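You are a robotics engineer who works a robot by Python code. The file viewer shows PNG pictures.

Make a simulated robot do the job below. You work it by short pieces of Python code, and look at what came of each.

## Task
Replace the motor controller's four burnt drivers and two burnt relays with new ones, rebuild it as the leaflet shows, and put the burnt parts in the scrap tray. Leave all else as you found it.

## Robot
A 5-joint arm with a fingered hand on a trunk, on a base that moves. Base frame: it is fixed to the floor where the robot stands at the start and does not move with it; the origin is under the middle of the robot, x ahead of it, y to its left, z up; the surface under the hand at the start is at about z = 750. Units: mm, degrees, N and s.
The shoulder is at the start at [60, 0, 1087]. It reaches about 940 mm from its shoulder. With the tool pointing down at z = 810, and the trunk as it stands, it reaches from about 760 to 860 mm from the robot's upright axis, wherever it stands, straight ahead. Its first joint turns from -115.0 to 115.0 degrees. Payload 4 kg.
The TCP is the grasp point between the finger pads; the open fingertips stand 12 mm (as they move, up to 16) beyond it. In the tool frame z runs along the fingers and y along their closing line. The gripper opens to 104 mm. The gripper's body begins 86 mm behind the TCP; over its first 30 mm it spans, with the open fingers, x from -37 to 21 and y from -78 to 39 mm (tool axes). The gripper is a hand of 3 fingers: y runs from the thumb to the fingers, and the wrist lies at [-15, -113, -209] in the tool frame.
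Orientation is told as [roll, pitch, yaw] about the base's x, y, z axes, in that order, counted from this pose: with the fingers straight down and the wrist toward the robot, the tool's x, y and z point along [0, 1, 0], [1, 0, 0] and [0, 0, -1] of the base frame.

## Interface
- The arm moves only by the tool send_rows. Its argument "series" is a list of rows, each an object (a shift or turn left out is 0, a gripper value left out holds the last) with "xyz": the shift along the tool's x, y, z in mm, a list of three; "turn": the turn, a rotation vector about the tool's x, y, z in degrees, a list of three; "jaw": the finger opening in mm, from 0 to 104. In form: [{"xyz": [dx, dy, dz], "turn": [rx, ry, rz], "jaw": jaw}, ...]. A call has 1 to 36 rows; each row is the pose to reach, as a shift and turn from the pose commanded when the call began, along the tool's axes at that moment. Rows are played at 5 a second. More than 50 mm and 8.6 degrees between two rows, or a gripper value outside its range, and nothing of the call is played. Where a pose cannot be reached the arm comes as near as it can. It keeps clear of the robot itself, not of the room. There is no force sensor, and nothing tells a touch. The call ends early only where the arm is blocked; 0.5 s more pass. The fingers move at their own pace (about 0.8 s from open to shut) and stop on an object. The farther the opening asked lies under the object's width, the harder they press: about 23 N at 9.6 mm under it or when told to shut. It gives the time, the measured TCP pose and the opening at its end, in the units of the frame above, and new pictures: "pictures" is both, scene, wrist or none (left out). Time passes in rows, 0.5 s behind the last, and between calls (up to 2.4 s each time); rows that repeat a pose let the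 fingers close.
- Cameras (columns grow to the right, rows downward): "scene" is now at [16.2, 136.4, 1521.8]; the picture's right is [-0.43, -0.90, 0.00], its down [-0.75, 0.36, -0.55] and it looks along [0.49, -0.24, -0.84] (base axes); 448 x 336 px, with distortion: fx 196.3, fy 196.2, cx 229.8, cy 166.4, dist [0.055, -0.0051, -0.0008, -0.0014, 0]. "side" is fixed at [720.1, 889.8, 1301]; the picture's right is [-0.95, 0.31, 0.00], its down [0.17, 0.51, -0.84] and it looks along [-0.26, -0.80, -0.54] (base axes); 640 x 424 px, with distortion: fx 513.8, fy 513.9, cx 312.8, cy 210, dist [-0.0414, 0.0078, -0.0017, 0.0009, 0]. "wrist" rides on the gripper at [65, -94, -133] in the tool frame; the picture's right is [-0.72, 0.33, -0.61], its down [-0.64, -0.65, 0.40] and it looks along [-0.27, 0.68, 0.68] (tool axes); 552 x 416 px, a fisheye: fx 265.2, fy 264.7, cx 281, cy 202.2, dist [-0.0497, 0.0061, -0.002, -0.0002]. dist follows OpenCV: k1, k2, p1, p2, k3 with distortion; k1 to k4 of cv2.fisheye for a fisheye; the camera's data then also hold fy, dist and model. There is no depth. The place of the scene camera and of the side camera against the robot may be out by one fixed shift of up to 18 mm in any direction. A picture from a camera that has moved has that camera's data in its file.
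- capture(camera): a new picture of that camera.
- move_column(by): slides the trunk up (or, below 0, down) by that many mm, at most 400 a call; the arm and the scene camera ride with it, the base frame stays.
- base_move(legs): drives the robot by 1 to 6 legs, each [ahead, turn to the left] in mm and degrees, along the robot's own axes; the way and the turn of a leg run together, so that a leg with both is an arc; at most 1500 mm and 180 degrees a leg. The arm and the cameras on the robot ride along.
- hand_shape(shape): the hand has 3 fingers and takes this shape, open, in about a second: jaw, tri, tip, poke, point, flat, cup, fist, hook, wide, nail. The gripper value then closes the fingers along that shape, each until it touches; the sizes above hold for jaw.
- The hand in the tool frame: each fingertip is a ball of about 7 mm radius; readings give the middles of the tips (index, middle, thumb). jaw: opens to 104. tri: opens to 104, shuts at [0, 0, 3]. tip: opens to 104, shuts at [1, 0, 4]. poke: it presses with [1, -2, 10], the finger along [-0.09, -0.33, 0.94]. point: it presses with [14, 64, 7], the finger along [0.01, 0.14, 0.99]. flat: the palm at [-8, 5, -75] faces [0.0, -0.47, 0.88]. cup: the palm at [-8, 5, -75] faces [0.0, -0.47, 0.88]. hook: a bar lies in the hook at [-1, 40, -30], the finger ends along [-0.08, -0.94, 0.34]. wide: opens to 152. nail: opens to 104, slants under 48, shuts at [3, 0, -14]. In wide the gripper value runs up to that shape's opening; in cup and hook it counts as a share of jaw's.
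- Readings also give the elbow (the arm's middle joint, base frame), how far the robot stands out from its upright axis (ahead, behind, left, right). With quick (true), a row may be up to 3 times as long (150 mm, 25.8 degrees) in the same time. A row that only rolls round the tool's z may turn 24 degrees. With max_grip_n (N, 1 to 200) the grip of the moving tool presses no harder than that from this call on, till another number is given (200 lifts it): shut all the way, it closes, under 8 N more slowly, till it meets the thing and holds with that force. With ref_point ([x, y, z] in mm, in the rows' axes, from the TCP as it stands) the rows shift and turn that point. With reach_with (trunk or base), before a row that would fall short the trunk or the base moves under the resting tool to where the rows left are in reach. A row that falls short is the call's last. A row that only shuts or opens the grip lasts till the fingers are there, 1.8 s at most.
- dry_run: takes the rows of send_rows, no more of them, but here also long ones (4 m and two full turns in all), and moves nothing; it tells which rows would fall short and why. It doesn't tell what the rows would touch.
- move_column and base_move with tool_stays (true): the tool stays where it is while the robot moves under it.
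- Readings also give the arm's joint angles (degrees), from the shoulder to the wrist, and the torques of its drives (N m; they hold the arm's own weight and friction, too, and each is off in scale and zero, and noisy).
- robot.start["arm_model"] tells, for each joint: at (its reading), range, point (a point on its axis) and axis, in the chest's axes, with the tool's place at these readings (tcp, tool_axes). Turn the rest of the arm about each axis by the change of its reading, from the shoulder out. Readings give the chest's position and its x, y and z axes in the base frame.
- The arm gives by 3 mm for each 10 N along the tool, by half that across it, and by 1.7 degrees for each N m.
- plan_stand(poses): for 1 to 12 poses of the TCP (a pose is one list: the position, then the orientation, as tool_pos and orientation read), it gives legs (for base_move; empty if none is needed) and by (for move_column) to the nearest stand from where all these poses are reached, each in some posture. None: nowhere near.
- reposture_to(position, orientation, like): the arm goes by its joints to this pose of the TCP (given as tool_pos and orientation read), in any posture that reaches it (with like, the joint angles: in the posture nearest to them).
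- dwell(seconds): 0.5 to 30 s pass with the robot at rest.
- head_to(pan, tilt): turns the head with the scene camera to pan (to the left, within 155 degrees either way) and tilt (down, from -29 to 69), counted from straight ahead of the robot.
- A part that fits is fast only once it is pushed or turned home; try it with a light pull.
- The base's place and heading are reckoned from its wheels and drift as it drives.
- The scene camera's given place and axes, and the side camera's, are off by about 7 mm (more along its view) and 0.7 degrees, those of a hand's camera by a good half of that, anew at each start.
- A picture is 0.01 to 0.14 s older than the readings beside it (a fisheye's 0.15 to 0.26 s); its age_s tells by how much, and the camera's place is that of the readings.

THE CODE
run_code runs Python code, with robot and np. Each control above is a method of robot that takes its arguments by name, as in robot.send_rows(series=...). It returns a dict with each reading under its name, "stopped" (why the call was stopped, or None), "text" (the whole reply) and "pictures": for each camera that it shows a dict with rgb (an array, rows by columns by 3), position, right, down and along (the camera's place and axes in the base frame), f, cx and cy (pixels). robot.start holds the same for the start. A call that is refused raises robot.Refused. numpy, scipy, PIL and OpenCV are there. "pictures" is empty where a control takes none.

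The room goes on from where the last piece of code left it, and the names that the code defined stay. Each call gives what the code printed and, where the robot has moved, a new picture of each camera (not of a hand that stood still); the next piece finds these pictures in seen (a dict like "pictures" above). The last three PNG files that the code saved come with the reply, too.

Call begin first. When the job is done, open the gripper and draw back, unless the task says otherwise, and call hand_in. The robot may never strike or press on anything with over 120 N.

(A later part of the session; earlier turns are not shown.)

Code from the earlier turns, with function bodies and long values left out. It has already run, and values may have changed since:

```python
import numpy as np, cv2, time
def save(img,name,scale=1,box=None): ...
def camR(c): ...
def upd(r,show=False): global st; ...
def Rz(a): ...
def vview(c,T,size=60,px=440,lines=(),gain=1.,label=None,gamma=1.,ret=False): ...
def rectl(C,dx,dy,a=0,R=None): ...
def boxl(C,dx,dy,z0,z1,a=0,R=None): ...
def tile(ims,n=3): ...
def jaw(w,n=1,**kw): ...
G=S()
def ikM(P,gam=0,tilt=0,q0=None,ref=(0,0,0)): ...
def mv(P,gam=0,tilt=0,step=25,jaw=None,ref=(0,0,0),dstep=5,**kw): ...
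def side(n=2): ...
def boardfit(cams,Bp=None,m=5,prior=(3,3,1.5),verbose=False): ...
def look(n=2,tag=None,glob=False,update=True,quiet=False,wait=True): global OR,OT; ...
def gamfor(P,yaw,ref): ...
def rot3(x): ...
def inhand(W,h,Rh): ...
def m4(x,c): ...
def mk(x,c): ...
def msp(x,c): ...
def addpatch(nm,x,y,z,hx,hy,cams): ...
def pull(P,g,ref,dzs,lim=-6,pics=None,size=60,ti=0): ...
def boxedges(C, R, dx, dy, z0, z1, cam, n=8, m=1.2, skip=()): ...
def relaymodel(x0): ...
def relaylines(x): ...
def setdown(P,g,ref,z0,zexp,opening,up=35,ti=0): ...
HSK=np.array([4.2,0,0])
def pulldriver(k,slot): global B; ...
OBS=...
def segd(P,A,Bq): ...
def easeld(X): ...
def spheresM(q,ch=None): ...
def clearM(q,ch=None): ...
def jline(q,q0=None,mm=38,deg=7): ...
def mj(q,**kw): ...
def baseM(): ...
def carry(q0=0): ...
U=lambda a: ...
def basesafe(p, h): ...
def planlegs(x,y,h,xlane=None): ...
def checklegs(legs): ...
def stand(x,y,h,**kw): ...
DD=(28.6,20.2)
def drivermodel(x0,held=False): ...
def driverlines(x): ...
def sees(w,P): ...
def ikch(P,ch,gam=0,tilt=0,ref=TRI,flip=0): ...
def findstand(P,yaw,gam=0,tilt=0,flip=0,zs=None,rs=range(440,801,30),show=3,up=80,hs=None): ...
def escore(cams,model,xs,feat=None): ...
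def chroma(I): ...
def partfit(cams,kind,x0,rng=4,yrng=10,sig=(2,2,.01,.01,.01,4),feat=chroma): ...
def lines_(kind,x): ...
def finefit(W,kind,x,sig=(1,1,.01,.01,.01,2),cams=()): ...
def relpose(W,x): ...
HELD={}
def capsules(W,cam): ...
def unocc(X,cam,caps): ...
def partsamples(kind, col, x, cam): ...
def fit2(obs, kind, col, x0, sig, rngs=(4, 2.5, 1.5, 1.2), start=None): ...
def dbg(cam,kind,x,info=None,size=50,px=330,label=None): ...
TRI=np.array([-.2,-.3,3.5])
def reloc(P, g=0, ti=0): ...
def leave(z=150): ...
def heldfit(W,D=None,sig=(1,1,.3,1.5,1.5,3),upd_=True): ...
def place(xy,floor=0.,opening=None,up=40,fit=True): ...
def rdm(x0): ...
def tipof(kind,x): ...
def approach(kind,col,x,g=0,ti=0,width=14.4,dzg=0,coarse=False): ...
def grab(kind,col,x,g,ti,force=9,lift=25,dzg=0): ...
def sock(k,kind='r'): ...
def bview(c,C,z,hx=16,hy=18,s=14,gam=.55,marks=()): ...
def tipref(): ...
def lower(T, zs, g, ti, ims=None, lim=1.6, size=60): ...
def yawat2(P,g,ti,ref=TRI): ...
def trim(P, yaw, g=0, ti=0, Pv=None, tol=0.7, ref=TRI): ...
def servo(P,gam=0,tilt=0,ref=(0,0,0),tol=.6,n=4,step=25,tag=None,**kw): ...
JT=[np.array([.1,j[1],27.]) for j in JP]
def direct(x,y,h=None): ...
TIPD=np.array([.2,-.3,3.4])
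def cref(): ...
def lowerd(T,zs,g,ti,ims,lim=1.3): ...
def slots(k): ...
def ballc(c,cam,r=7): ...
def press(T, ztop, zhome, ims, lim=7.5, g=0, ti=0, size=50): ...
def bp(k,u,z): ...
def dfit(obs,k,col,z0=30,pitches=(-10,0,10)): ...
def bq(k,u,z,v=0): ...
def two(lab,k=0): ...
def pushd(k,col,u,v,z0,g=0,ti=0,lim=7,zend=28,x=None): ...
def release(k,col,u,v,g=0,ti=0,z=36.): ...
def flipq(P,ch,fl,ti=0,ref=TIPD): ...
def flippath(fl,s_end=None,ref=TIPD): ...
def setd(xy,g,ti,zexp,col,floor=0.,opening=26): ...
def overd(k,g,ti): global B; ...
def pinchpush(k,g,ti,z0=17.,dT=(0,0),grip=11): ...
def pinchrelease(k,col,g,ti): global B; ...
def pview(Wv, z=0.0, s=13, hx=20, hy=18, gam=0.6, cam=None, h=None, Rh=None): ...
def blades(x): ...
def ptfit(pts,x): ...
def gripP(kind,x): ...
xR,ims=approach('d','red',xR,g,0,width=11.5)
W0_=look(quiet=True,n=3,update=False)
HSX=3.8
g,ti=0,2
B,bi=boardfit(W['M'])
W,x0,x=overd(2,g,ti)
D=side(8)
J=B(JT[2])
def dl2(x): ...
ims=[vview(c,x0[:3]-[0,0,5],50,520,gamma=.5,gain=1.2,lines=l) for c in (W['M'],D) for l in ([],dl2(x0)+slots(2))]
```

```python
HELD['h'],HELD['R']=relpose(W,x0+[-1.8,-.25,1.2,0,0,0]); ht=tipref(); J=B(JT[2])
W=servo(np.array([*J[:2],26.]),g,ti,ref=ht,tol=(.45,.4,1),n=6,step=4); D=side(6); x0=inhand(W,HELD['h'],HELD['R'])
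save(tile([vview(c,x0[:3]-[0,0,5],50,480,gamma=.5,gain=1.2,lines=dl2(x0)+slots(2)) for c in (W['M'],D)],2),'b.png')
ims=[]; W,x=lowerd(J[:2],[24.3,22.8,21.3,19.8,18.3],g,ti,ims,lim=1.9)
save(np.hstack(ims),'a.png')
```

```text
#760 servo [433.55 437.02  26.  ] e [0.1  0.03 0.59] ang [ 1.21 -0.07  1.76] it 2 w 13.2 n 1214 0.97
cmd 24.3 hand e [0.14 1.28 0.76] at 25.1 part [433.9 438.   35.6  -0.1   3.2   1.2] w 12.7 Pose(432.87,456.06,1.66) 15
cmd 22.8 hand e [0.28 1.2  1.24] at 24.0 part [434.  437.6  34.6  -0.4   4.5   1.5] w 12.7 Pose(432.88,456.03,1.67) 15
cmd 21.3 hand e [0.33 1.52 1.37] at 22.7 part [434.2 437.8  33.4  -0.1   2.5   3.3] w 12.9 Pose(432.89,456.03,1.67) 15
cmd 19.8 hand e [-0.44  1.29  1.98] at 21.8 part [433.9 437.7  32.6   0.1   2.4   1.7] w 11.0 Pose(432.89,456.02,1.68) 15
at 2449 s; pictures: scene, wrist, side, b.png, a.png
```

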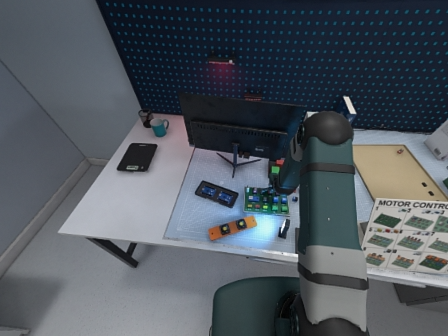

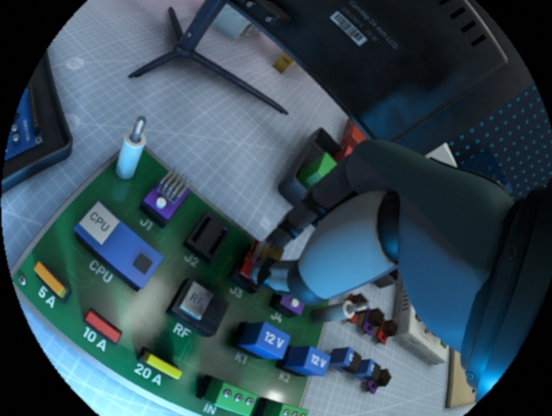

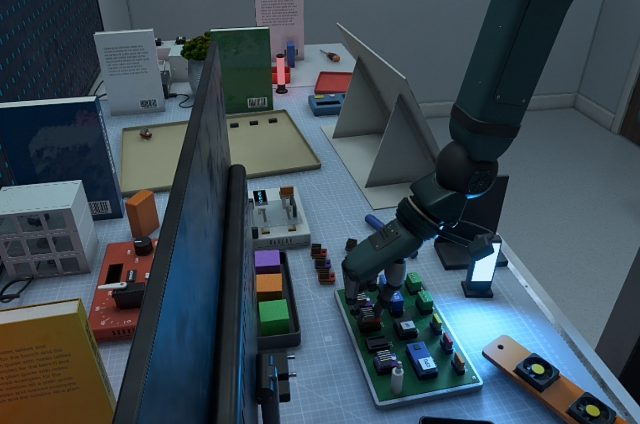

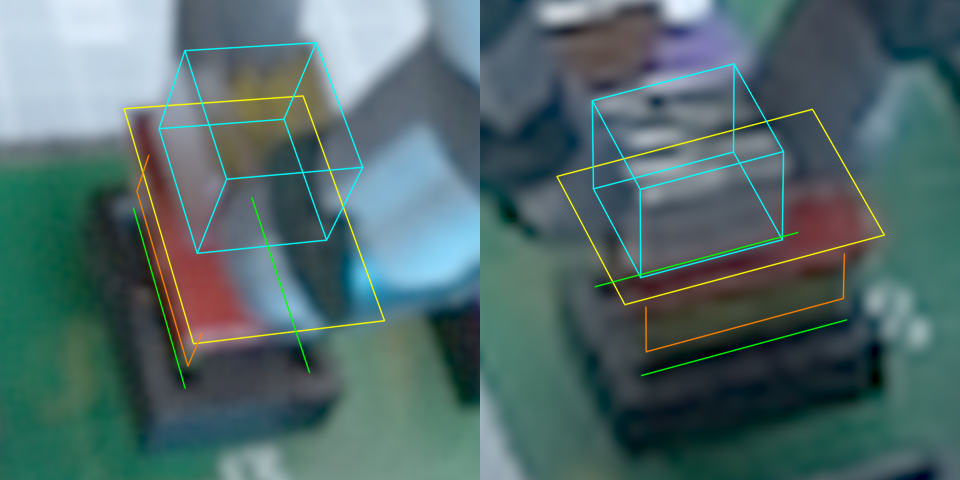

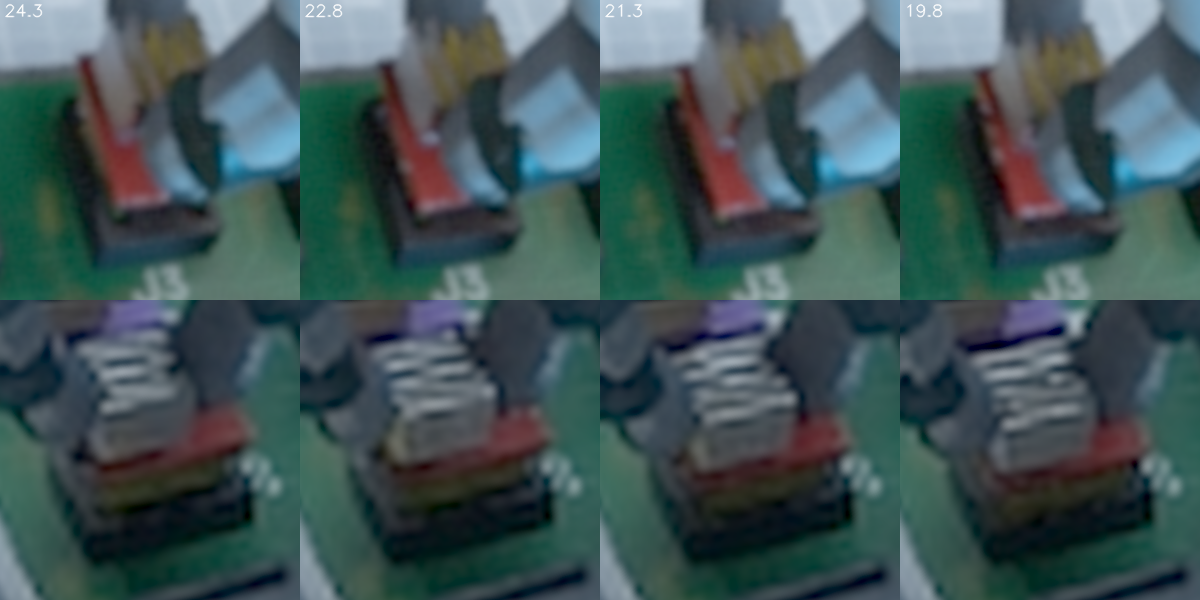

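```python
ims=[]; W,x=lowerd(J[:2]+[0,-1.],[19.8,18.5,17.2],g,ti,ims,lim=3.2); print(st['fingertips'])
D=side(6); x0=inhand(W,HELD['h'],HELD['R'])
save(np.hstack(ims),'a.png'); save(tile([vview(c,x0[:3]-[0,0,5],50,480,gamma=.5,gain=1.2,lines=l) for c in (W['M'],D) for l in ([],dl2(x0)+slots(2))],2),'b.png')
```

```text
cmd 19.8 hand e [-0.44  1.69  2.05] at 21.8 part [433.9 437.3  32.3   0.    2.5   0.8] w 10.8 Pose(432.87,456.03,1.66) 15
cmd 18.5 hand e [-0.48  1.92  2.72] at 21.2 part [433.9 437.7  32.1   0.1   2.3   0.6] w 10.8 Pose(432.89,456.07,1.69) 15
cmd 17.2 hand e [-0.1   1.6   3.79] at 21.0 part [433.8 437.5  32.    0.    1.9   0.3] w 10.5 Pose(432.88,456.05,1.68) 15
[[-0.2, 13.2, 4.1], [-7.5, -3.6, -58.3], [-0.4, -13.1, 3.0]]
at 2452 s; pictures: scene, wrist, side, a.png, b.png
```

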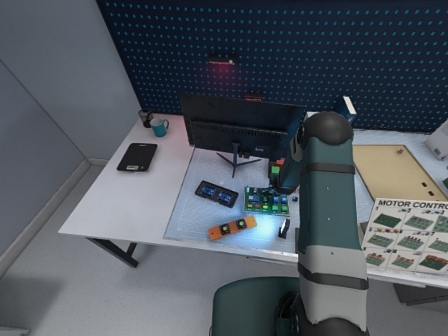

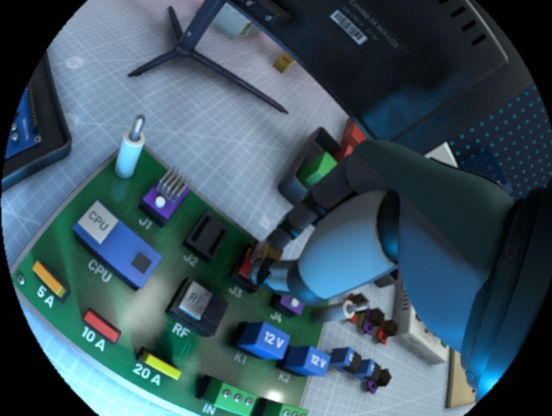

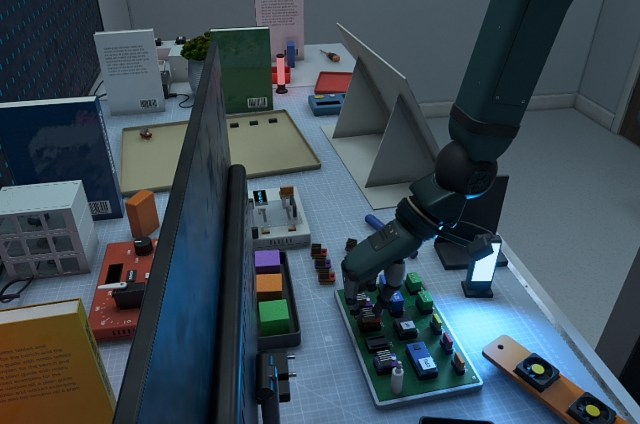

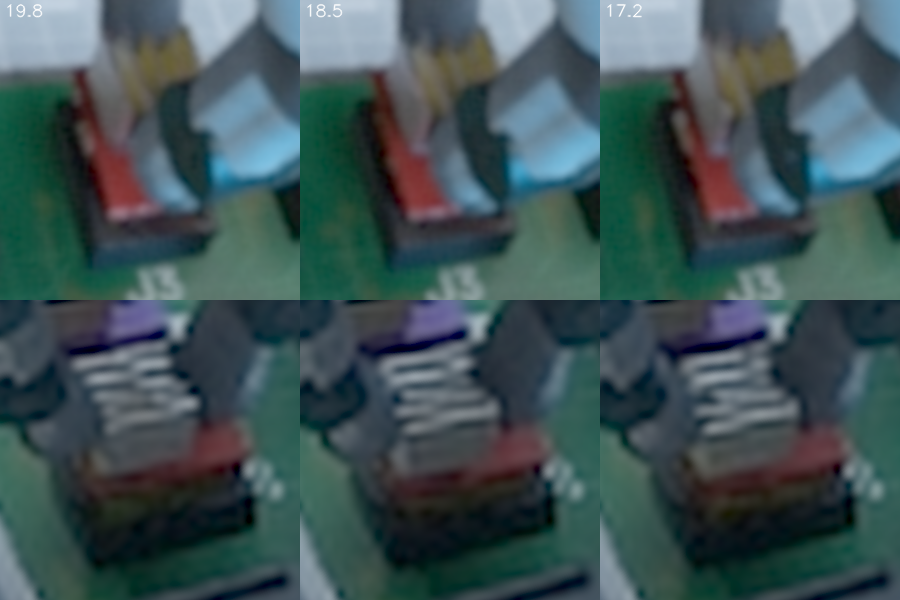

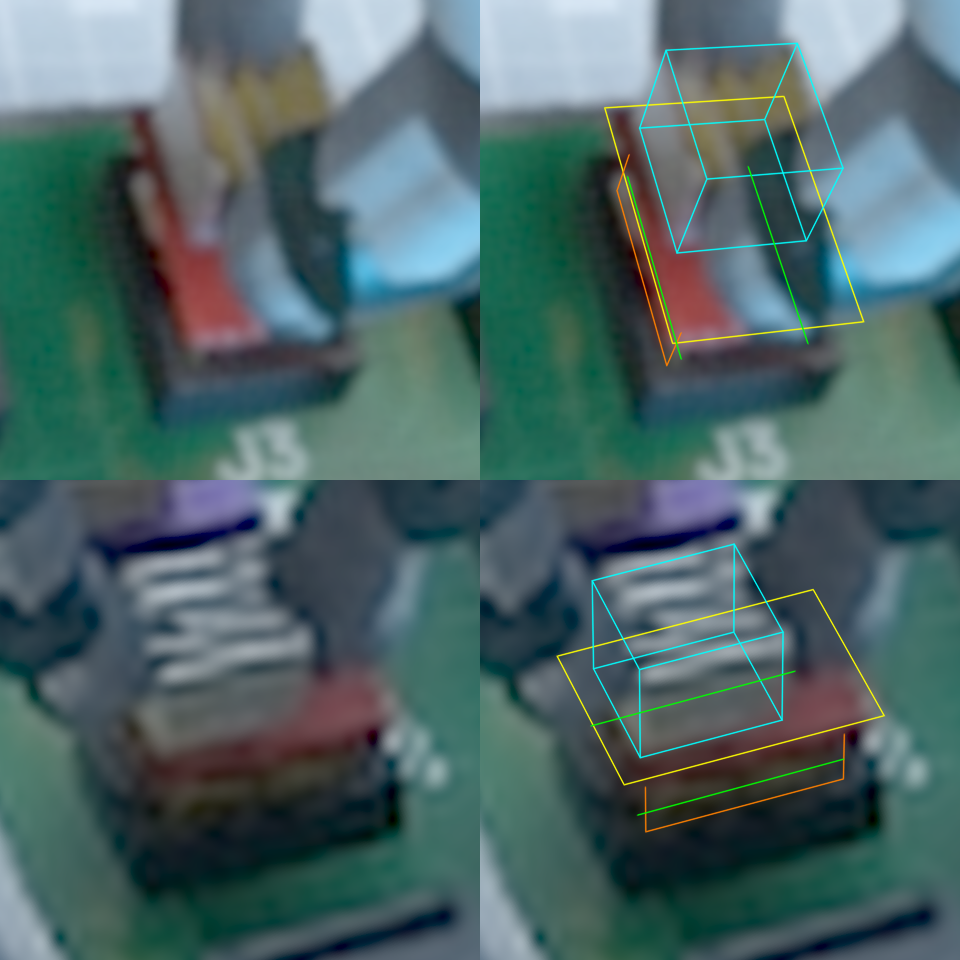

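```python
jaw(0,max_grip_n=11); ims=[]; W,x=lowerd(J[:2]+[-.2,-1.6],[17,15.7,14.4],g,ti,ims,lim=5.6); print(st['fingertips'])
save(np.hstack(ims),'a.png')
```

```text
cmd 17.0 hand e [0.11 2.   3.4 ] at 20.4 part [433.7 437.3  31.7   0.    0.5   0.8] w 12.3 Pose(432.89,456.06,1.68) 15
cmd 15.7 hand e [0.02 1.74 4.56] at 20.3 part [433.8 437.2  31.6   0.2   0.5   1.2] w 12.3 Pose(432.88,456.06,1.69) 15
cmd 14.4 hand e [-0.15  2.23  4.9 ] at 19.3 part [433.4 437.6  31.2   0.5  -1.2   1.7] w 13.3 Pose(432.88,456.05,1.68) 15
[[1.1, 12.1, 3.5], [-7.5, -3.6, -58.3], [-0.4, -13.1, 3.0]]
at 2455 s; pictures: scene, wrist, side, a.png
```

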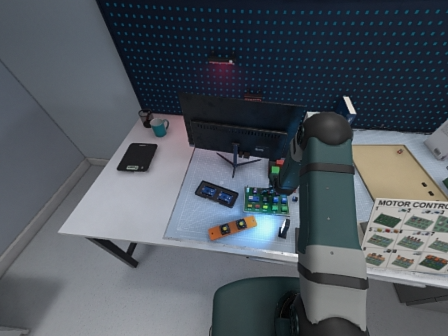

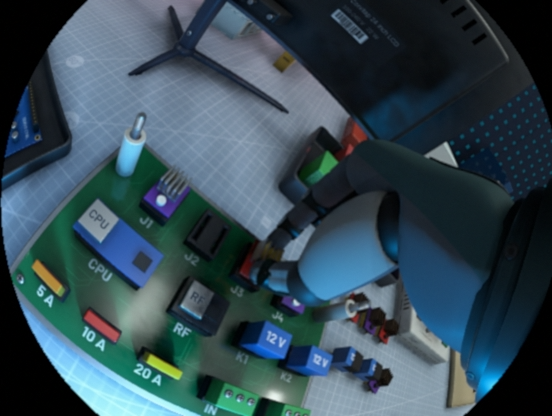

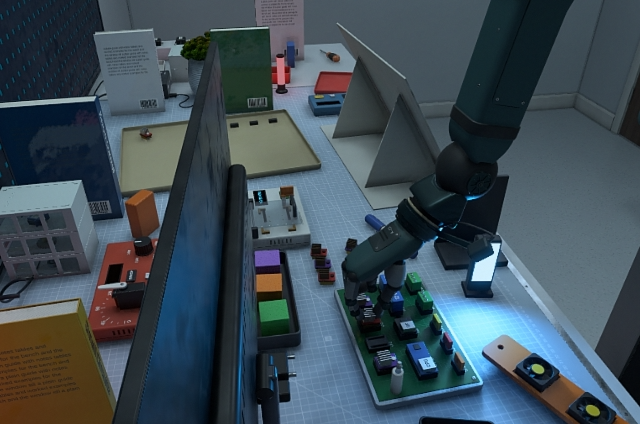

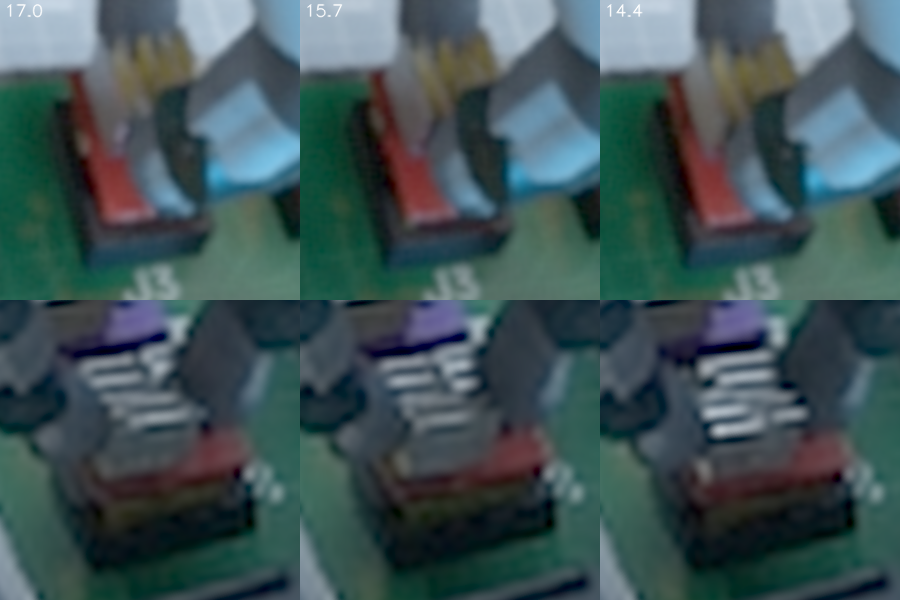

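```python
ims=[]; z=pinchpush(2,g,ti,z0=13,dT=(-.2,-1.1),grip=11)
```

```text
cmd 13.0 hand e [-0.46  1.84  5.87] at 18.9 part [433.3 437.8  31.    0.3  -1.5   1.7] w 13.6 Pose(432.90,456.01,1.67) 15
     tips [ 1.1 12.1  3.5] [ -0.4 -13.1   3. ]
cmd 11.5 hand e [-0.18  1.61  6.95] at 18.5 part [433.4 437.7  30.6   0.5  -3.    2. ] w 13.8 Pose(432.89,456.07,1.68) 15
     tips [ 1.1 12.1  3.5] [ -0.4 -13.1   3. ]
at 2457 s; pictures: scene, wrist, side, a.png
```

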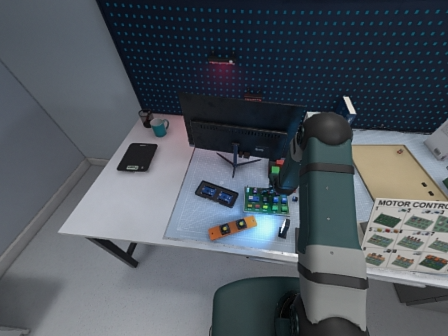

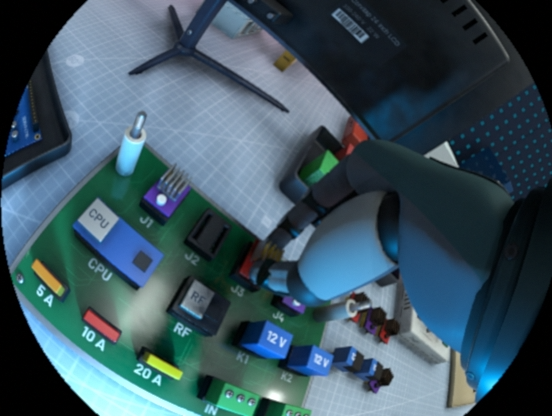

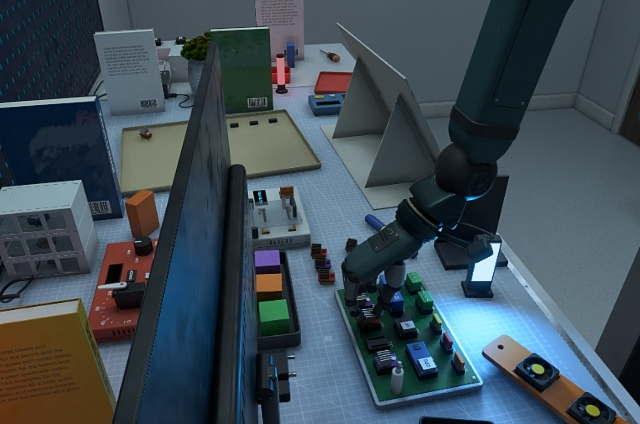

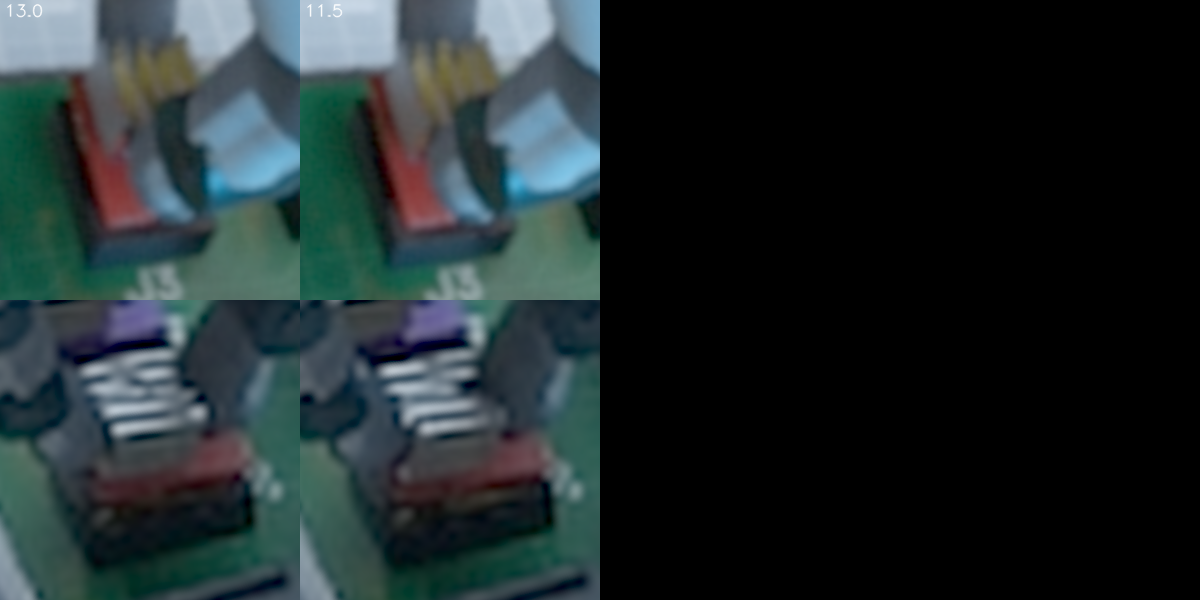

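```python
ht=tipref(); T=J[:2]+[-.2,-1.1]; mv([*T,19.],g,ti,ref=ht,step=3); jaw(24,max_grip_n=5); mv([*T,35],g,ti,ref=ht,step=5); mv([*T,68],g,0,ref=ht,step=12)
W=look(quiet=True,n=4); D=side(4); x,info=dfit([(W['M'],W,None),(D,W,None)],2,'red',z0=31); B,bi=boardfit(W['M']); print(B,bi)
save(tile([dbg(W['M'],'d',x,info,px=400),dbg(D,'d',x,info,px=400)],2),'b.png')
upd(robot.hand_shape(shape='tri')); jaw(29,max_grip_n=8)
```

```text
driver [433.63 437.89  30.59  -0.84   3.81   1.72] in board [  0.21 -18.17  30.59] [54, 57] 0.21
Pose(432.89,456.00,1.66) {'n': 16, 'med': 0.07}
at 2465 s; pictures: scene, wrist, side, b.png
```

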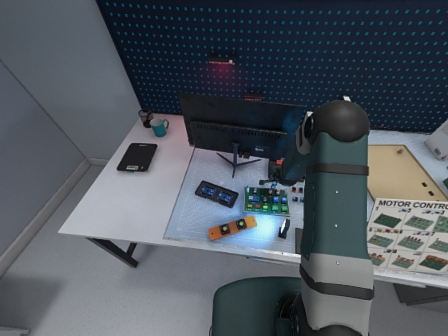

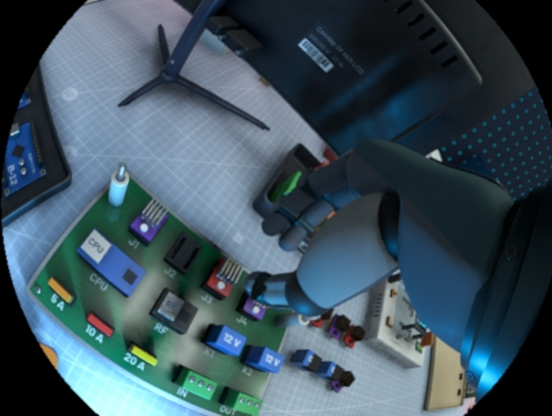

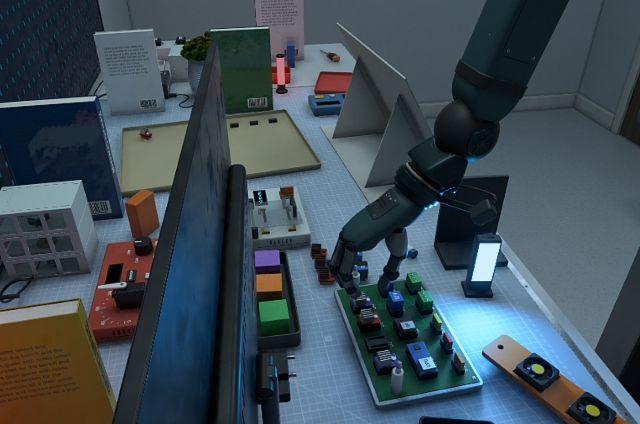

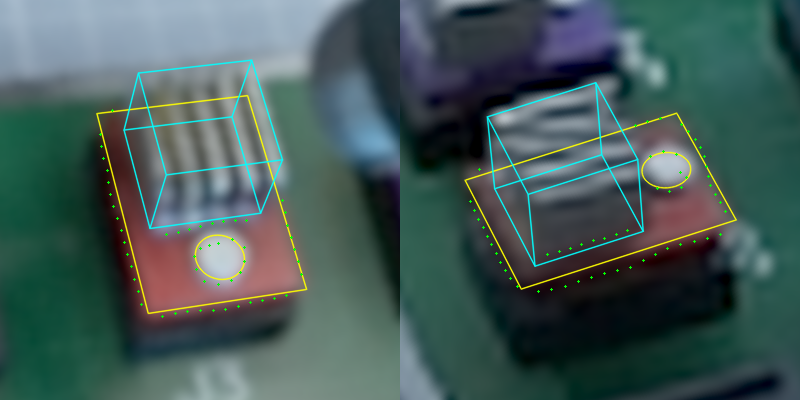

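```python
def potuv(c,C):
    im,v=vview(c,C,14,140,ret=True); L=im.astype(float).min(-1); yy,xx=np.mgrid[:140,:140]; cx=cy=70.
    for i in range(4):
        m=np.hypot(xx-cx,yy-cy)<45; t=(np.percentile(L[m],97)+np.percentile(L[m],25))/2; w=np.clip((L-t)/12+.5,0,1)*m; cx,cy=(w*xx).sum()/w.sum(),(w*yy).sum()/w.sum()
    d=camR(v)@[(cx-v['cx'])/v['f'],(cy-v['cy'])/v['f'],1]; cv2.drawMarker(im,(int(cx),int(cy)),(255,0,0),0,8); return v['position'],d/np.linalg.norm(d),im
def pots(cams,ks):
    ims=[]
    for k in ks:
        C=B(JT[k]+[-9,0,2.]); 
        for it in range(2):
            r=[potuv(c,C) for c in cams]; A=sum(np.eye(3)-np.outer(d,d) for p,d,_ in r); b=sum((np.eye(3)-np.outer(d,d))@p for p,d,_ in r); C=np.linalg.solve(A,b)
        print('J%d'%(k+1),(B.inv(C)-[0,JT[k][1],0]).round(2),'miss',[round(float(np.linalg.norm(np.cross(C-p,d))),2) for p,d,_ in r]); ims+=[i for _,_,i in r]
    return tile(ims,len(cams))
def boardviews():
    global B
    Ws=[]
    for P,gg in (([440,395,95],14),([470,400,100],-5),([440,455,100],-22)):
        mv(P,gg,0,ref=TRI); Ws.append(look(quiet=True,n=4))
    B,bi=boardfit([w['M'] for w in Ws]); print(B,bi,[w['M']['position'].round() for w in Ws]); return Ws
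print([clearM(ikM(P,gg,0,ref=TRI)) for P,gg in (([440,395,95],14),([470,400,100],-5),([440,455,100],-22))])
Ws=boardviews(); save(pots([w['M'] for w in Ws],(0,2,3)),'a.png',1.5)
```

```text
[(78, 'monitor', 1), (43, 'monitor', 1), (83, 'monitor', 1)]
Pose(432.81,456.03,1.66) {'n': 45, 'med': 0.09} [array([366., 456., 239.]), array([375., 468., 228.]), array([305., 499., 202.])]
J1 [-8.77 -0.06 30.29] miss [0.05, 0.07, 0.12]
J3 [-8.99  0.91 33.27] miss [0.04, 0.08, 0.12]
J4 [-9.17  0.43 30.88] miss [0.18, 0.09, 0.13]
at 2472 s; pictures: scene, wrist, side, a.png
```

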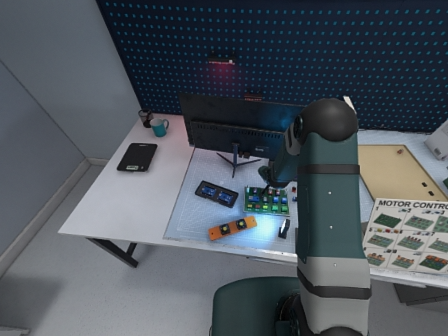

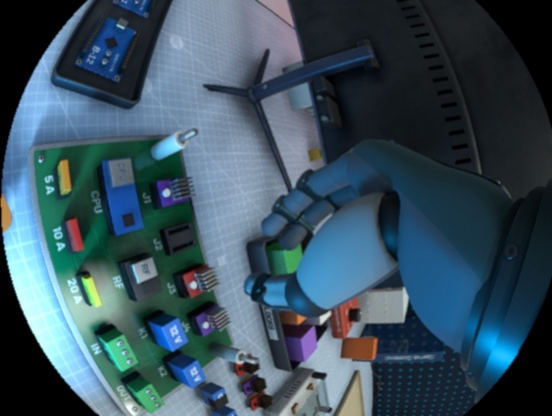

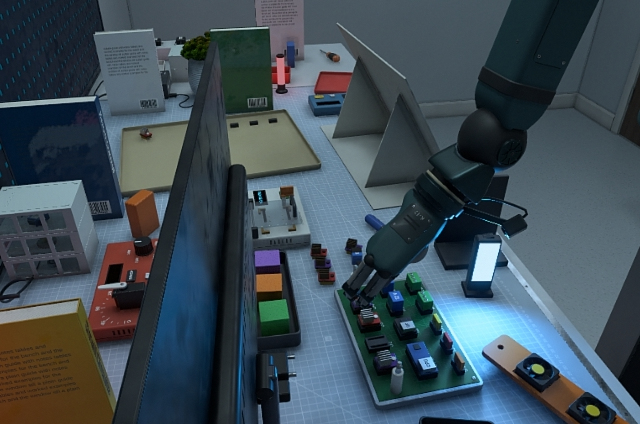

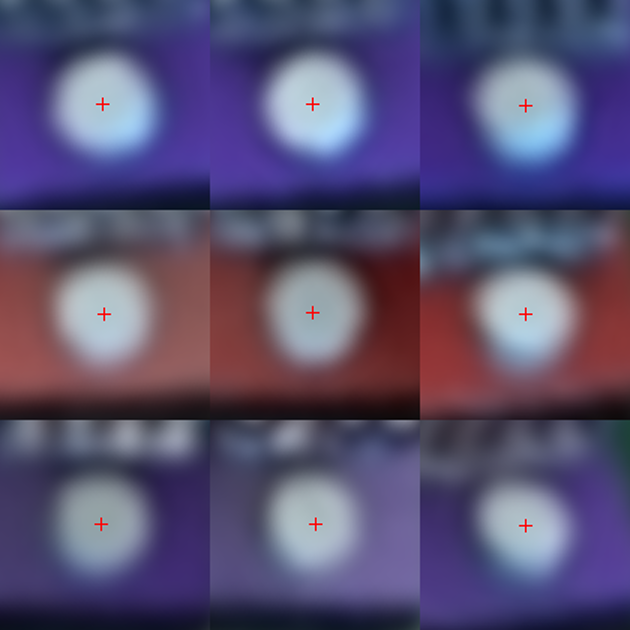

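```python
g=-.3; ims=[]
mv(bq(2,4.5,95,.5),g,0,ref=TRI); mv(bq(2,4.5,60,.5),g,0,ref=TRI,step=12); W=look(quiet=True); W=servo(bq(2,4.3,40.4,.5),g,0,ref=TRI,step=4,tol=.6,n=4)
jaw(0,max_grip_n=4); jaw(0,max_grip_n=10); jaw(0,max_grip_n=18); W,D=two('18N',2); print(W['err'],st['fingertips'])
x=pushd(2,'red',3.8,.2,38.5,g,zend=27,lim=7.5)
save(tile(ims,5),'a.png')
```

```text
#778 servo [437.75 437.62  40.4 ] e [ 0.19 -0.34 -0.37] ang [ 1.47 -0.19  0.2 ] it 1 w 29.6 n 1162 0.97
[ 0.21 -0.64 -0.6 ] [[8.8, 11.5, 4.3], [-8.9, 11.4, 3.3], [-0.1, -13.3, 2.8]]
cmd 38.5 e [ 0.72 -0.86  0.7 ] ball 39.2 part [ 1.1  0.6 30.1  0.7  6.1  1.2] [29, 29] 10.2 [ 8.8 -8.9  0.9] Pose(432.91,456.04,1.66) {'n': 15, 'med': 0.07}
cmd 37.0 e [ 0.98 -0.9   2.11] ball 39.1 part [ 1.   0.6 30.3 -0.2  5.7  1.5] [29, 26] 10.2 [ 8.8 -8.9  0.4] Pose(432.91,456.00,1.66) {'n': 15, 'med': 0.07}
cmd 35.5 e [ 0.91 -0.95  3.55] ball 39.0 part [ 1.1  0.6 30.3  0.2  6.5  1.4] [29, 27] 9.2 [ 7.9 -7.6  0.6] Pose(432.92,456.01,1.67) {'n': 15, 'med': 0.07}
cmd 34.0 e [ 1.24 -1.01  5.24] ball 39.2 part [ 1.3  0.6 30.4  0.3  5.1  2.4] [29, 27] 9.0 [ 7.9 -7.6  0.6] Pose(432.90,456.01,1.65) {'n': 15, 'med': 0.07}
cmd 32.5 e [ 1.29 -1.02  6.36] ball 38.9 part [ 1.1  0.5 30.2 -0.3  4.6  2.1] [29, 30] 9.0 [ 8.3 -7.7 -0.5] Pose(432.89,456.03,1.66) {'n': 15, 'med': 0.06}
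cmd 31.0 e [ 1.6  -1.02  5.39] ball 36.4 part [ 1.1  0.3 27.6 -0.2  6.3  2.5] [28, 30] 8.9 [ 8.3 -7.7 -0.5] Pose(432.91,456.00,1.67) {'n': 14, 'med': 0.05}
cmd 29.5 e [ 1.7  -1.03  6.54] ball 36.0 part [ 0.2  0.6 23.9 22.6  8.6  2.1] [39, 29] 9.5 [ 8.3 -7.7 -0.5] Pose(432.90,456.04,1.67) {'n': 14, 'med': 0.06}
cmd 28.0 e [ 1.65 -1.11  7.78] ball 35.8 part [ 0.3  0.4 24.  21.9  8.2  1.9] [40, 29] 9.7 [ 9.2 -9.  -0.5] Pose(432.92,456.03,1.67) {'n': 14, 'med': 0.05}
at 2489 s; pictures: scene, wrist, side, a.png
```

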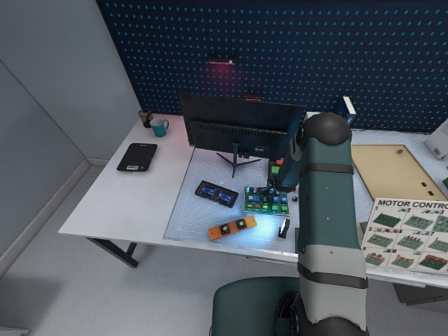

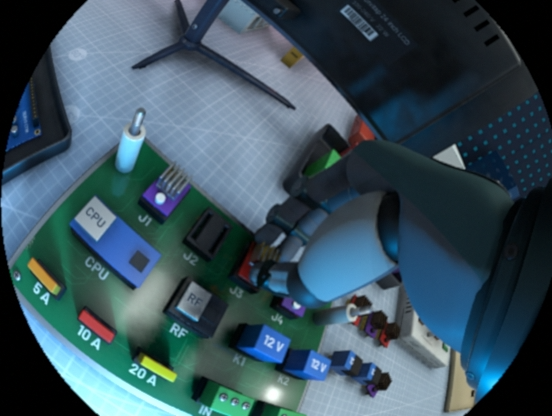

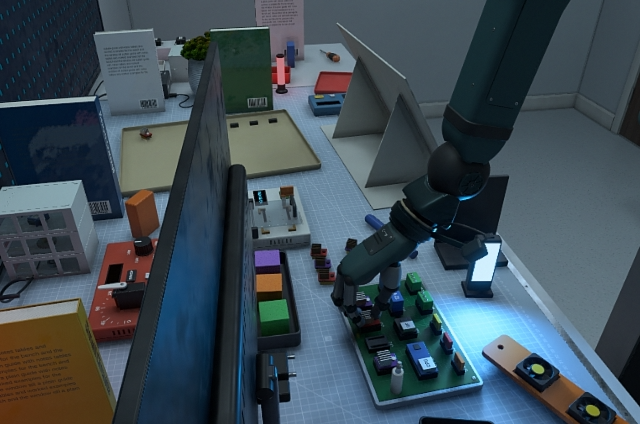

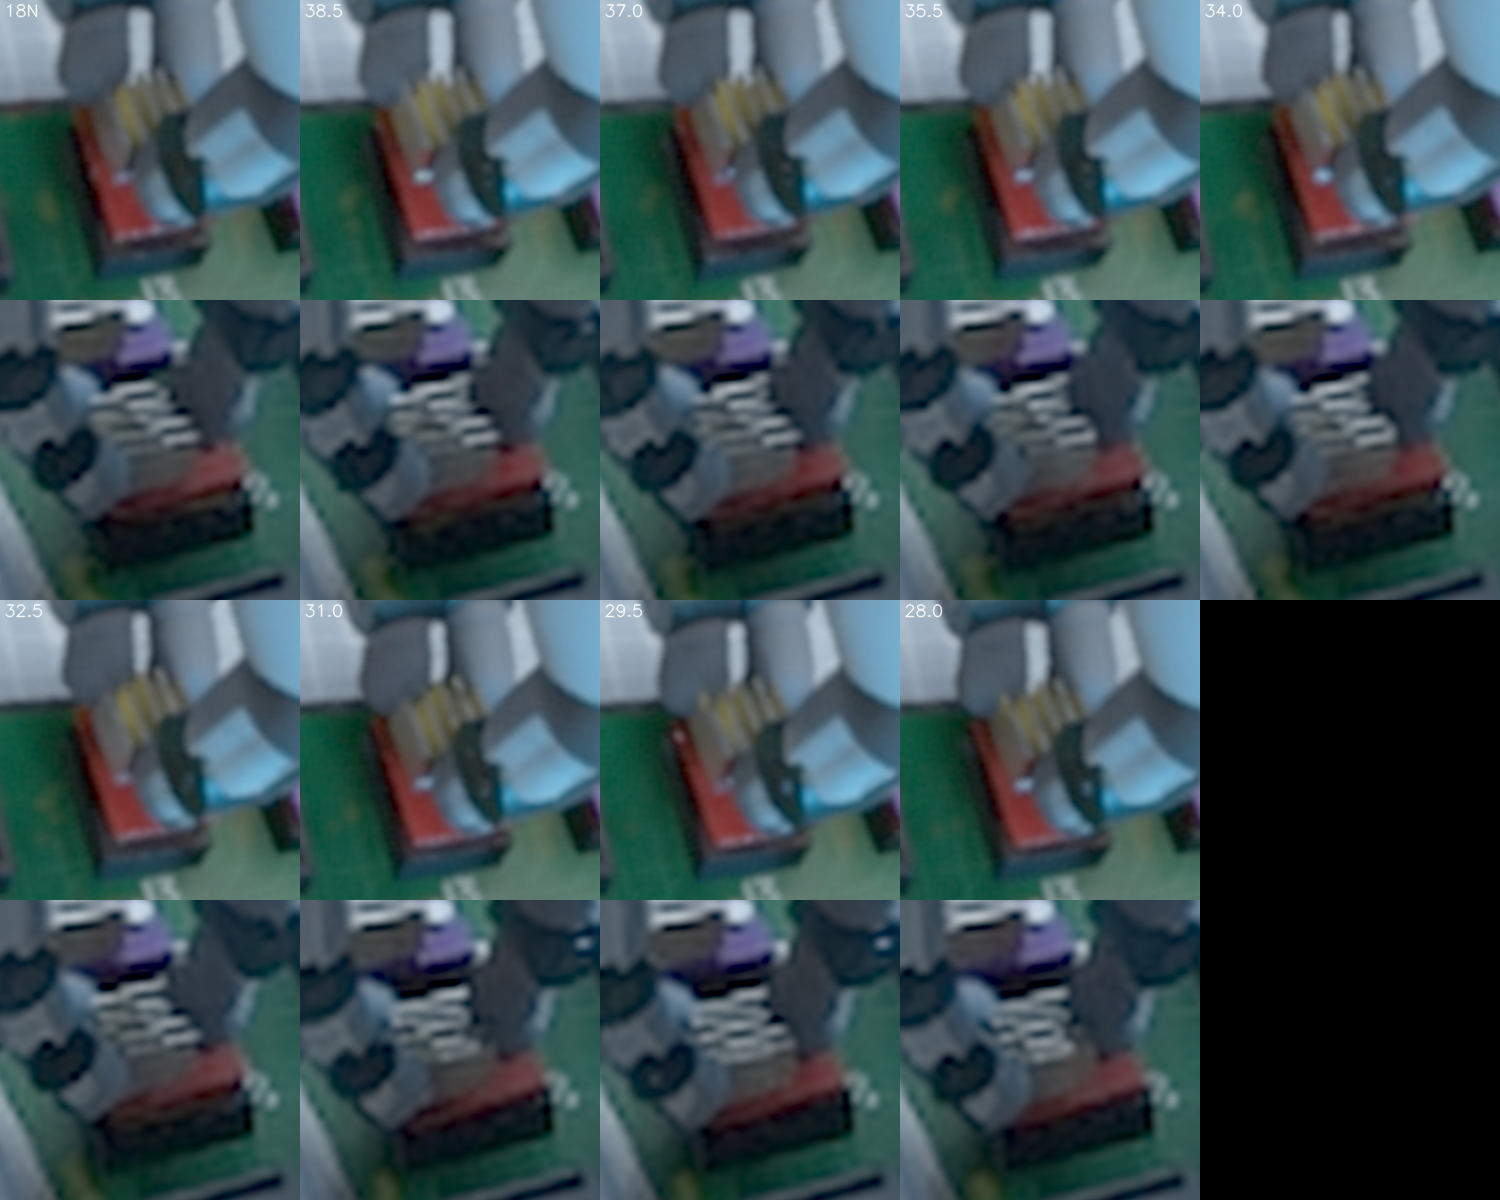

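```python
x=release(2,'red',3.8,.2,g,z=35.5)
g4=gamfor(bq(3,4,37),B.a,TRI); print('g4',g4); g4=min(max(g4,-3),0); ims=[]
mv(bq(3,4.2,78,.3),g4,0,ref=TRI,jaw=25); mv(bq(3,4.2,55,.3),g4,0,ref=TRI,step=12); W=look(quiet=True); W=servo(bq(3,4.0,37.6,.3),g4,0,ref=TRI,step=4,tol=.6,n=4)
jaw(0,max_grip_n=4); jaw(0,max_grip_n=10); jaw(0,max_grip_n=18); W,D=two('18N',3); print(W['err'],st['fingertips'])
x=pushd(3,'purple',3.6,.3,35,g4,zend=27,lim=7.5)
save(tile(ims,5),'a.png')
x=release(3,'purple',3.6,.3,g4,z=36.5)
Ws=boardviews(); pots([w['M'] for w in Ws],(0,2,3))
```

```text
driver [433.83 437.22  27.44   1.17   4.51   2.63] in board [  0.47 -18.83  27.44] [59, 58] 0.27
(Pose(432.92,456.03,1.68), {'n': 15, 'med': 0.06})
g4 -3.1594134212481912
#793 servo [438.56 399.37  37.6 ] e [-0.1  -0.18  0.03] ang [ 1.44 -3.02  0.  ] it 4 w 24.0 n 1051 0.94
[-0.05 -0.48 -0.06] [[8.4, 9.8, 3.9], [-8.8, 12.4, 4.4], [0.6, -12.7, 2.7]]
cmd 35.0 e [ 0.16 -0.91  1.91] ball 36.9 part [ 0.4  0.1 27.3  1.1  4.2  1.3] [26, 12] 8.7 [ 8.4 -8.8  1. ] Pose(432.97,456.07,1.63) {'n': 14, 'med': 0.06}
cmd 33.5 e [ 0.07 -0.69  3.  ] ball 36.5 part [ 0.4  0.1 26.9  0.4  5.2  1.6] [25, 11] 8.8 [ 8.4 -8.8  1. ] Pose(432.97,456.05,1.62) {'n': 14, 'med': 0.06}
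cmd 32.0 e [ 0.09 -0.84  4.33] ball 36.3 part [ 0.3  0.1 26.8  0.6  5.   1.7] [24, 11] 9.2 [ 8.4 -8.8  1. ] Pose(432.95,456.04,1.63) {'n': 14, 'med': 0.04}
cmd 30.5 e [ 0.17 -0.86  5.73] ball 36.2 part [ 0.4 -0.1 27.   1.   3.1  1.3] [22, 11] 9.2 [ 8.4 -9.   1. ] Pose(432.95,456.04,1.64) {'n': 14, 'med': 0.04}
cmd 29.0 e [-0.24 -0.65  7.11] ball 36.1 part [ 0.4  0.1 26.4  0.7  5.8  1.4] [27, 13] 7.5 [  9.6 -10.1  -0.3] Pose(432.98,456.07,1.64) {'n': 14, 'med': 0.05}
cmd 27.5 e [-0.38 -0.67  8.58] ball 36.1 part [ 0.4  0.  26.4  1.1  5.7  1.2] [27, 13] 7.3 [  9.6 -10.1  -0.3] Pose(432.98,456.06,1.63) {'n': 14, 'med': 0.04}
driver [434.85 399.65  27.8   -1.77   2.64   2.91] in board [  0.4  -56.41  27.8 ] [54, 51] 0.2
(Pose(432.90,456.05,1.67), {'n': 17, 'med': 0.06})
Pose(432.83,456.04,1.66) {'n': 45, 'med': 0.09} [array([367., 457., 239.]), array([375., 467., 227.]), array([305., 498., 203.])]
J1 [-8.73 -0.02 30.03] miss [0.11, 0.02, 0.09]
J3 [-8.73  0.19 30.25] miss [0.1, 0.06, 0.16]
J4 [-8.96  0.58 31.13] miss [0.1, 0.06, 0.09]
at 2522 s; pictures: scene, wrist, side, a.png, b.png
```

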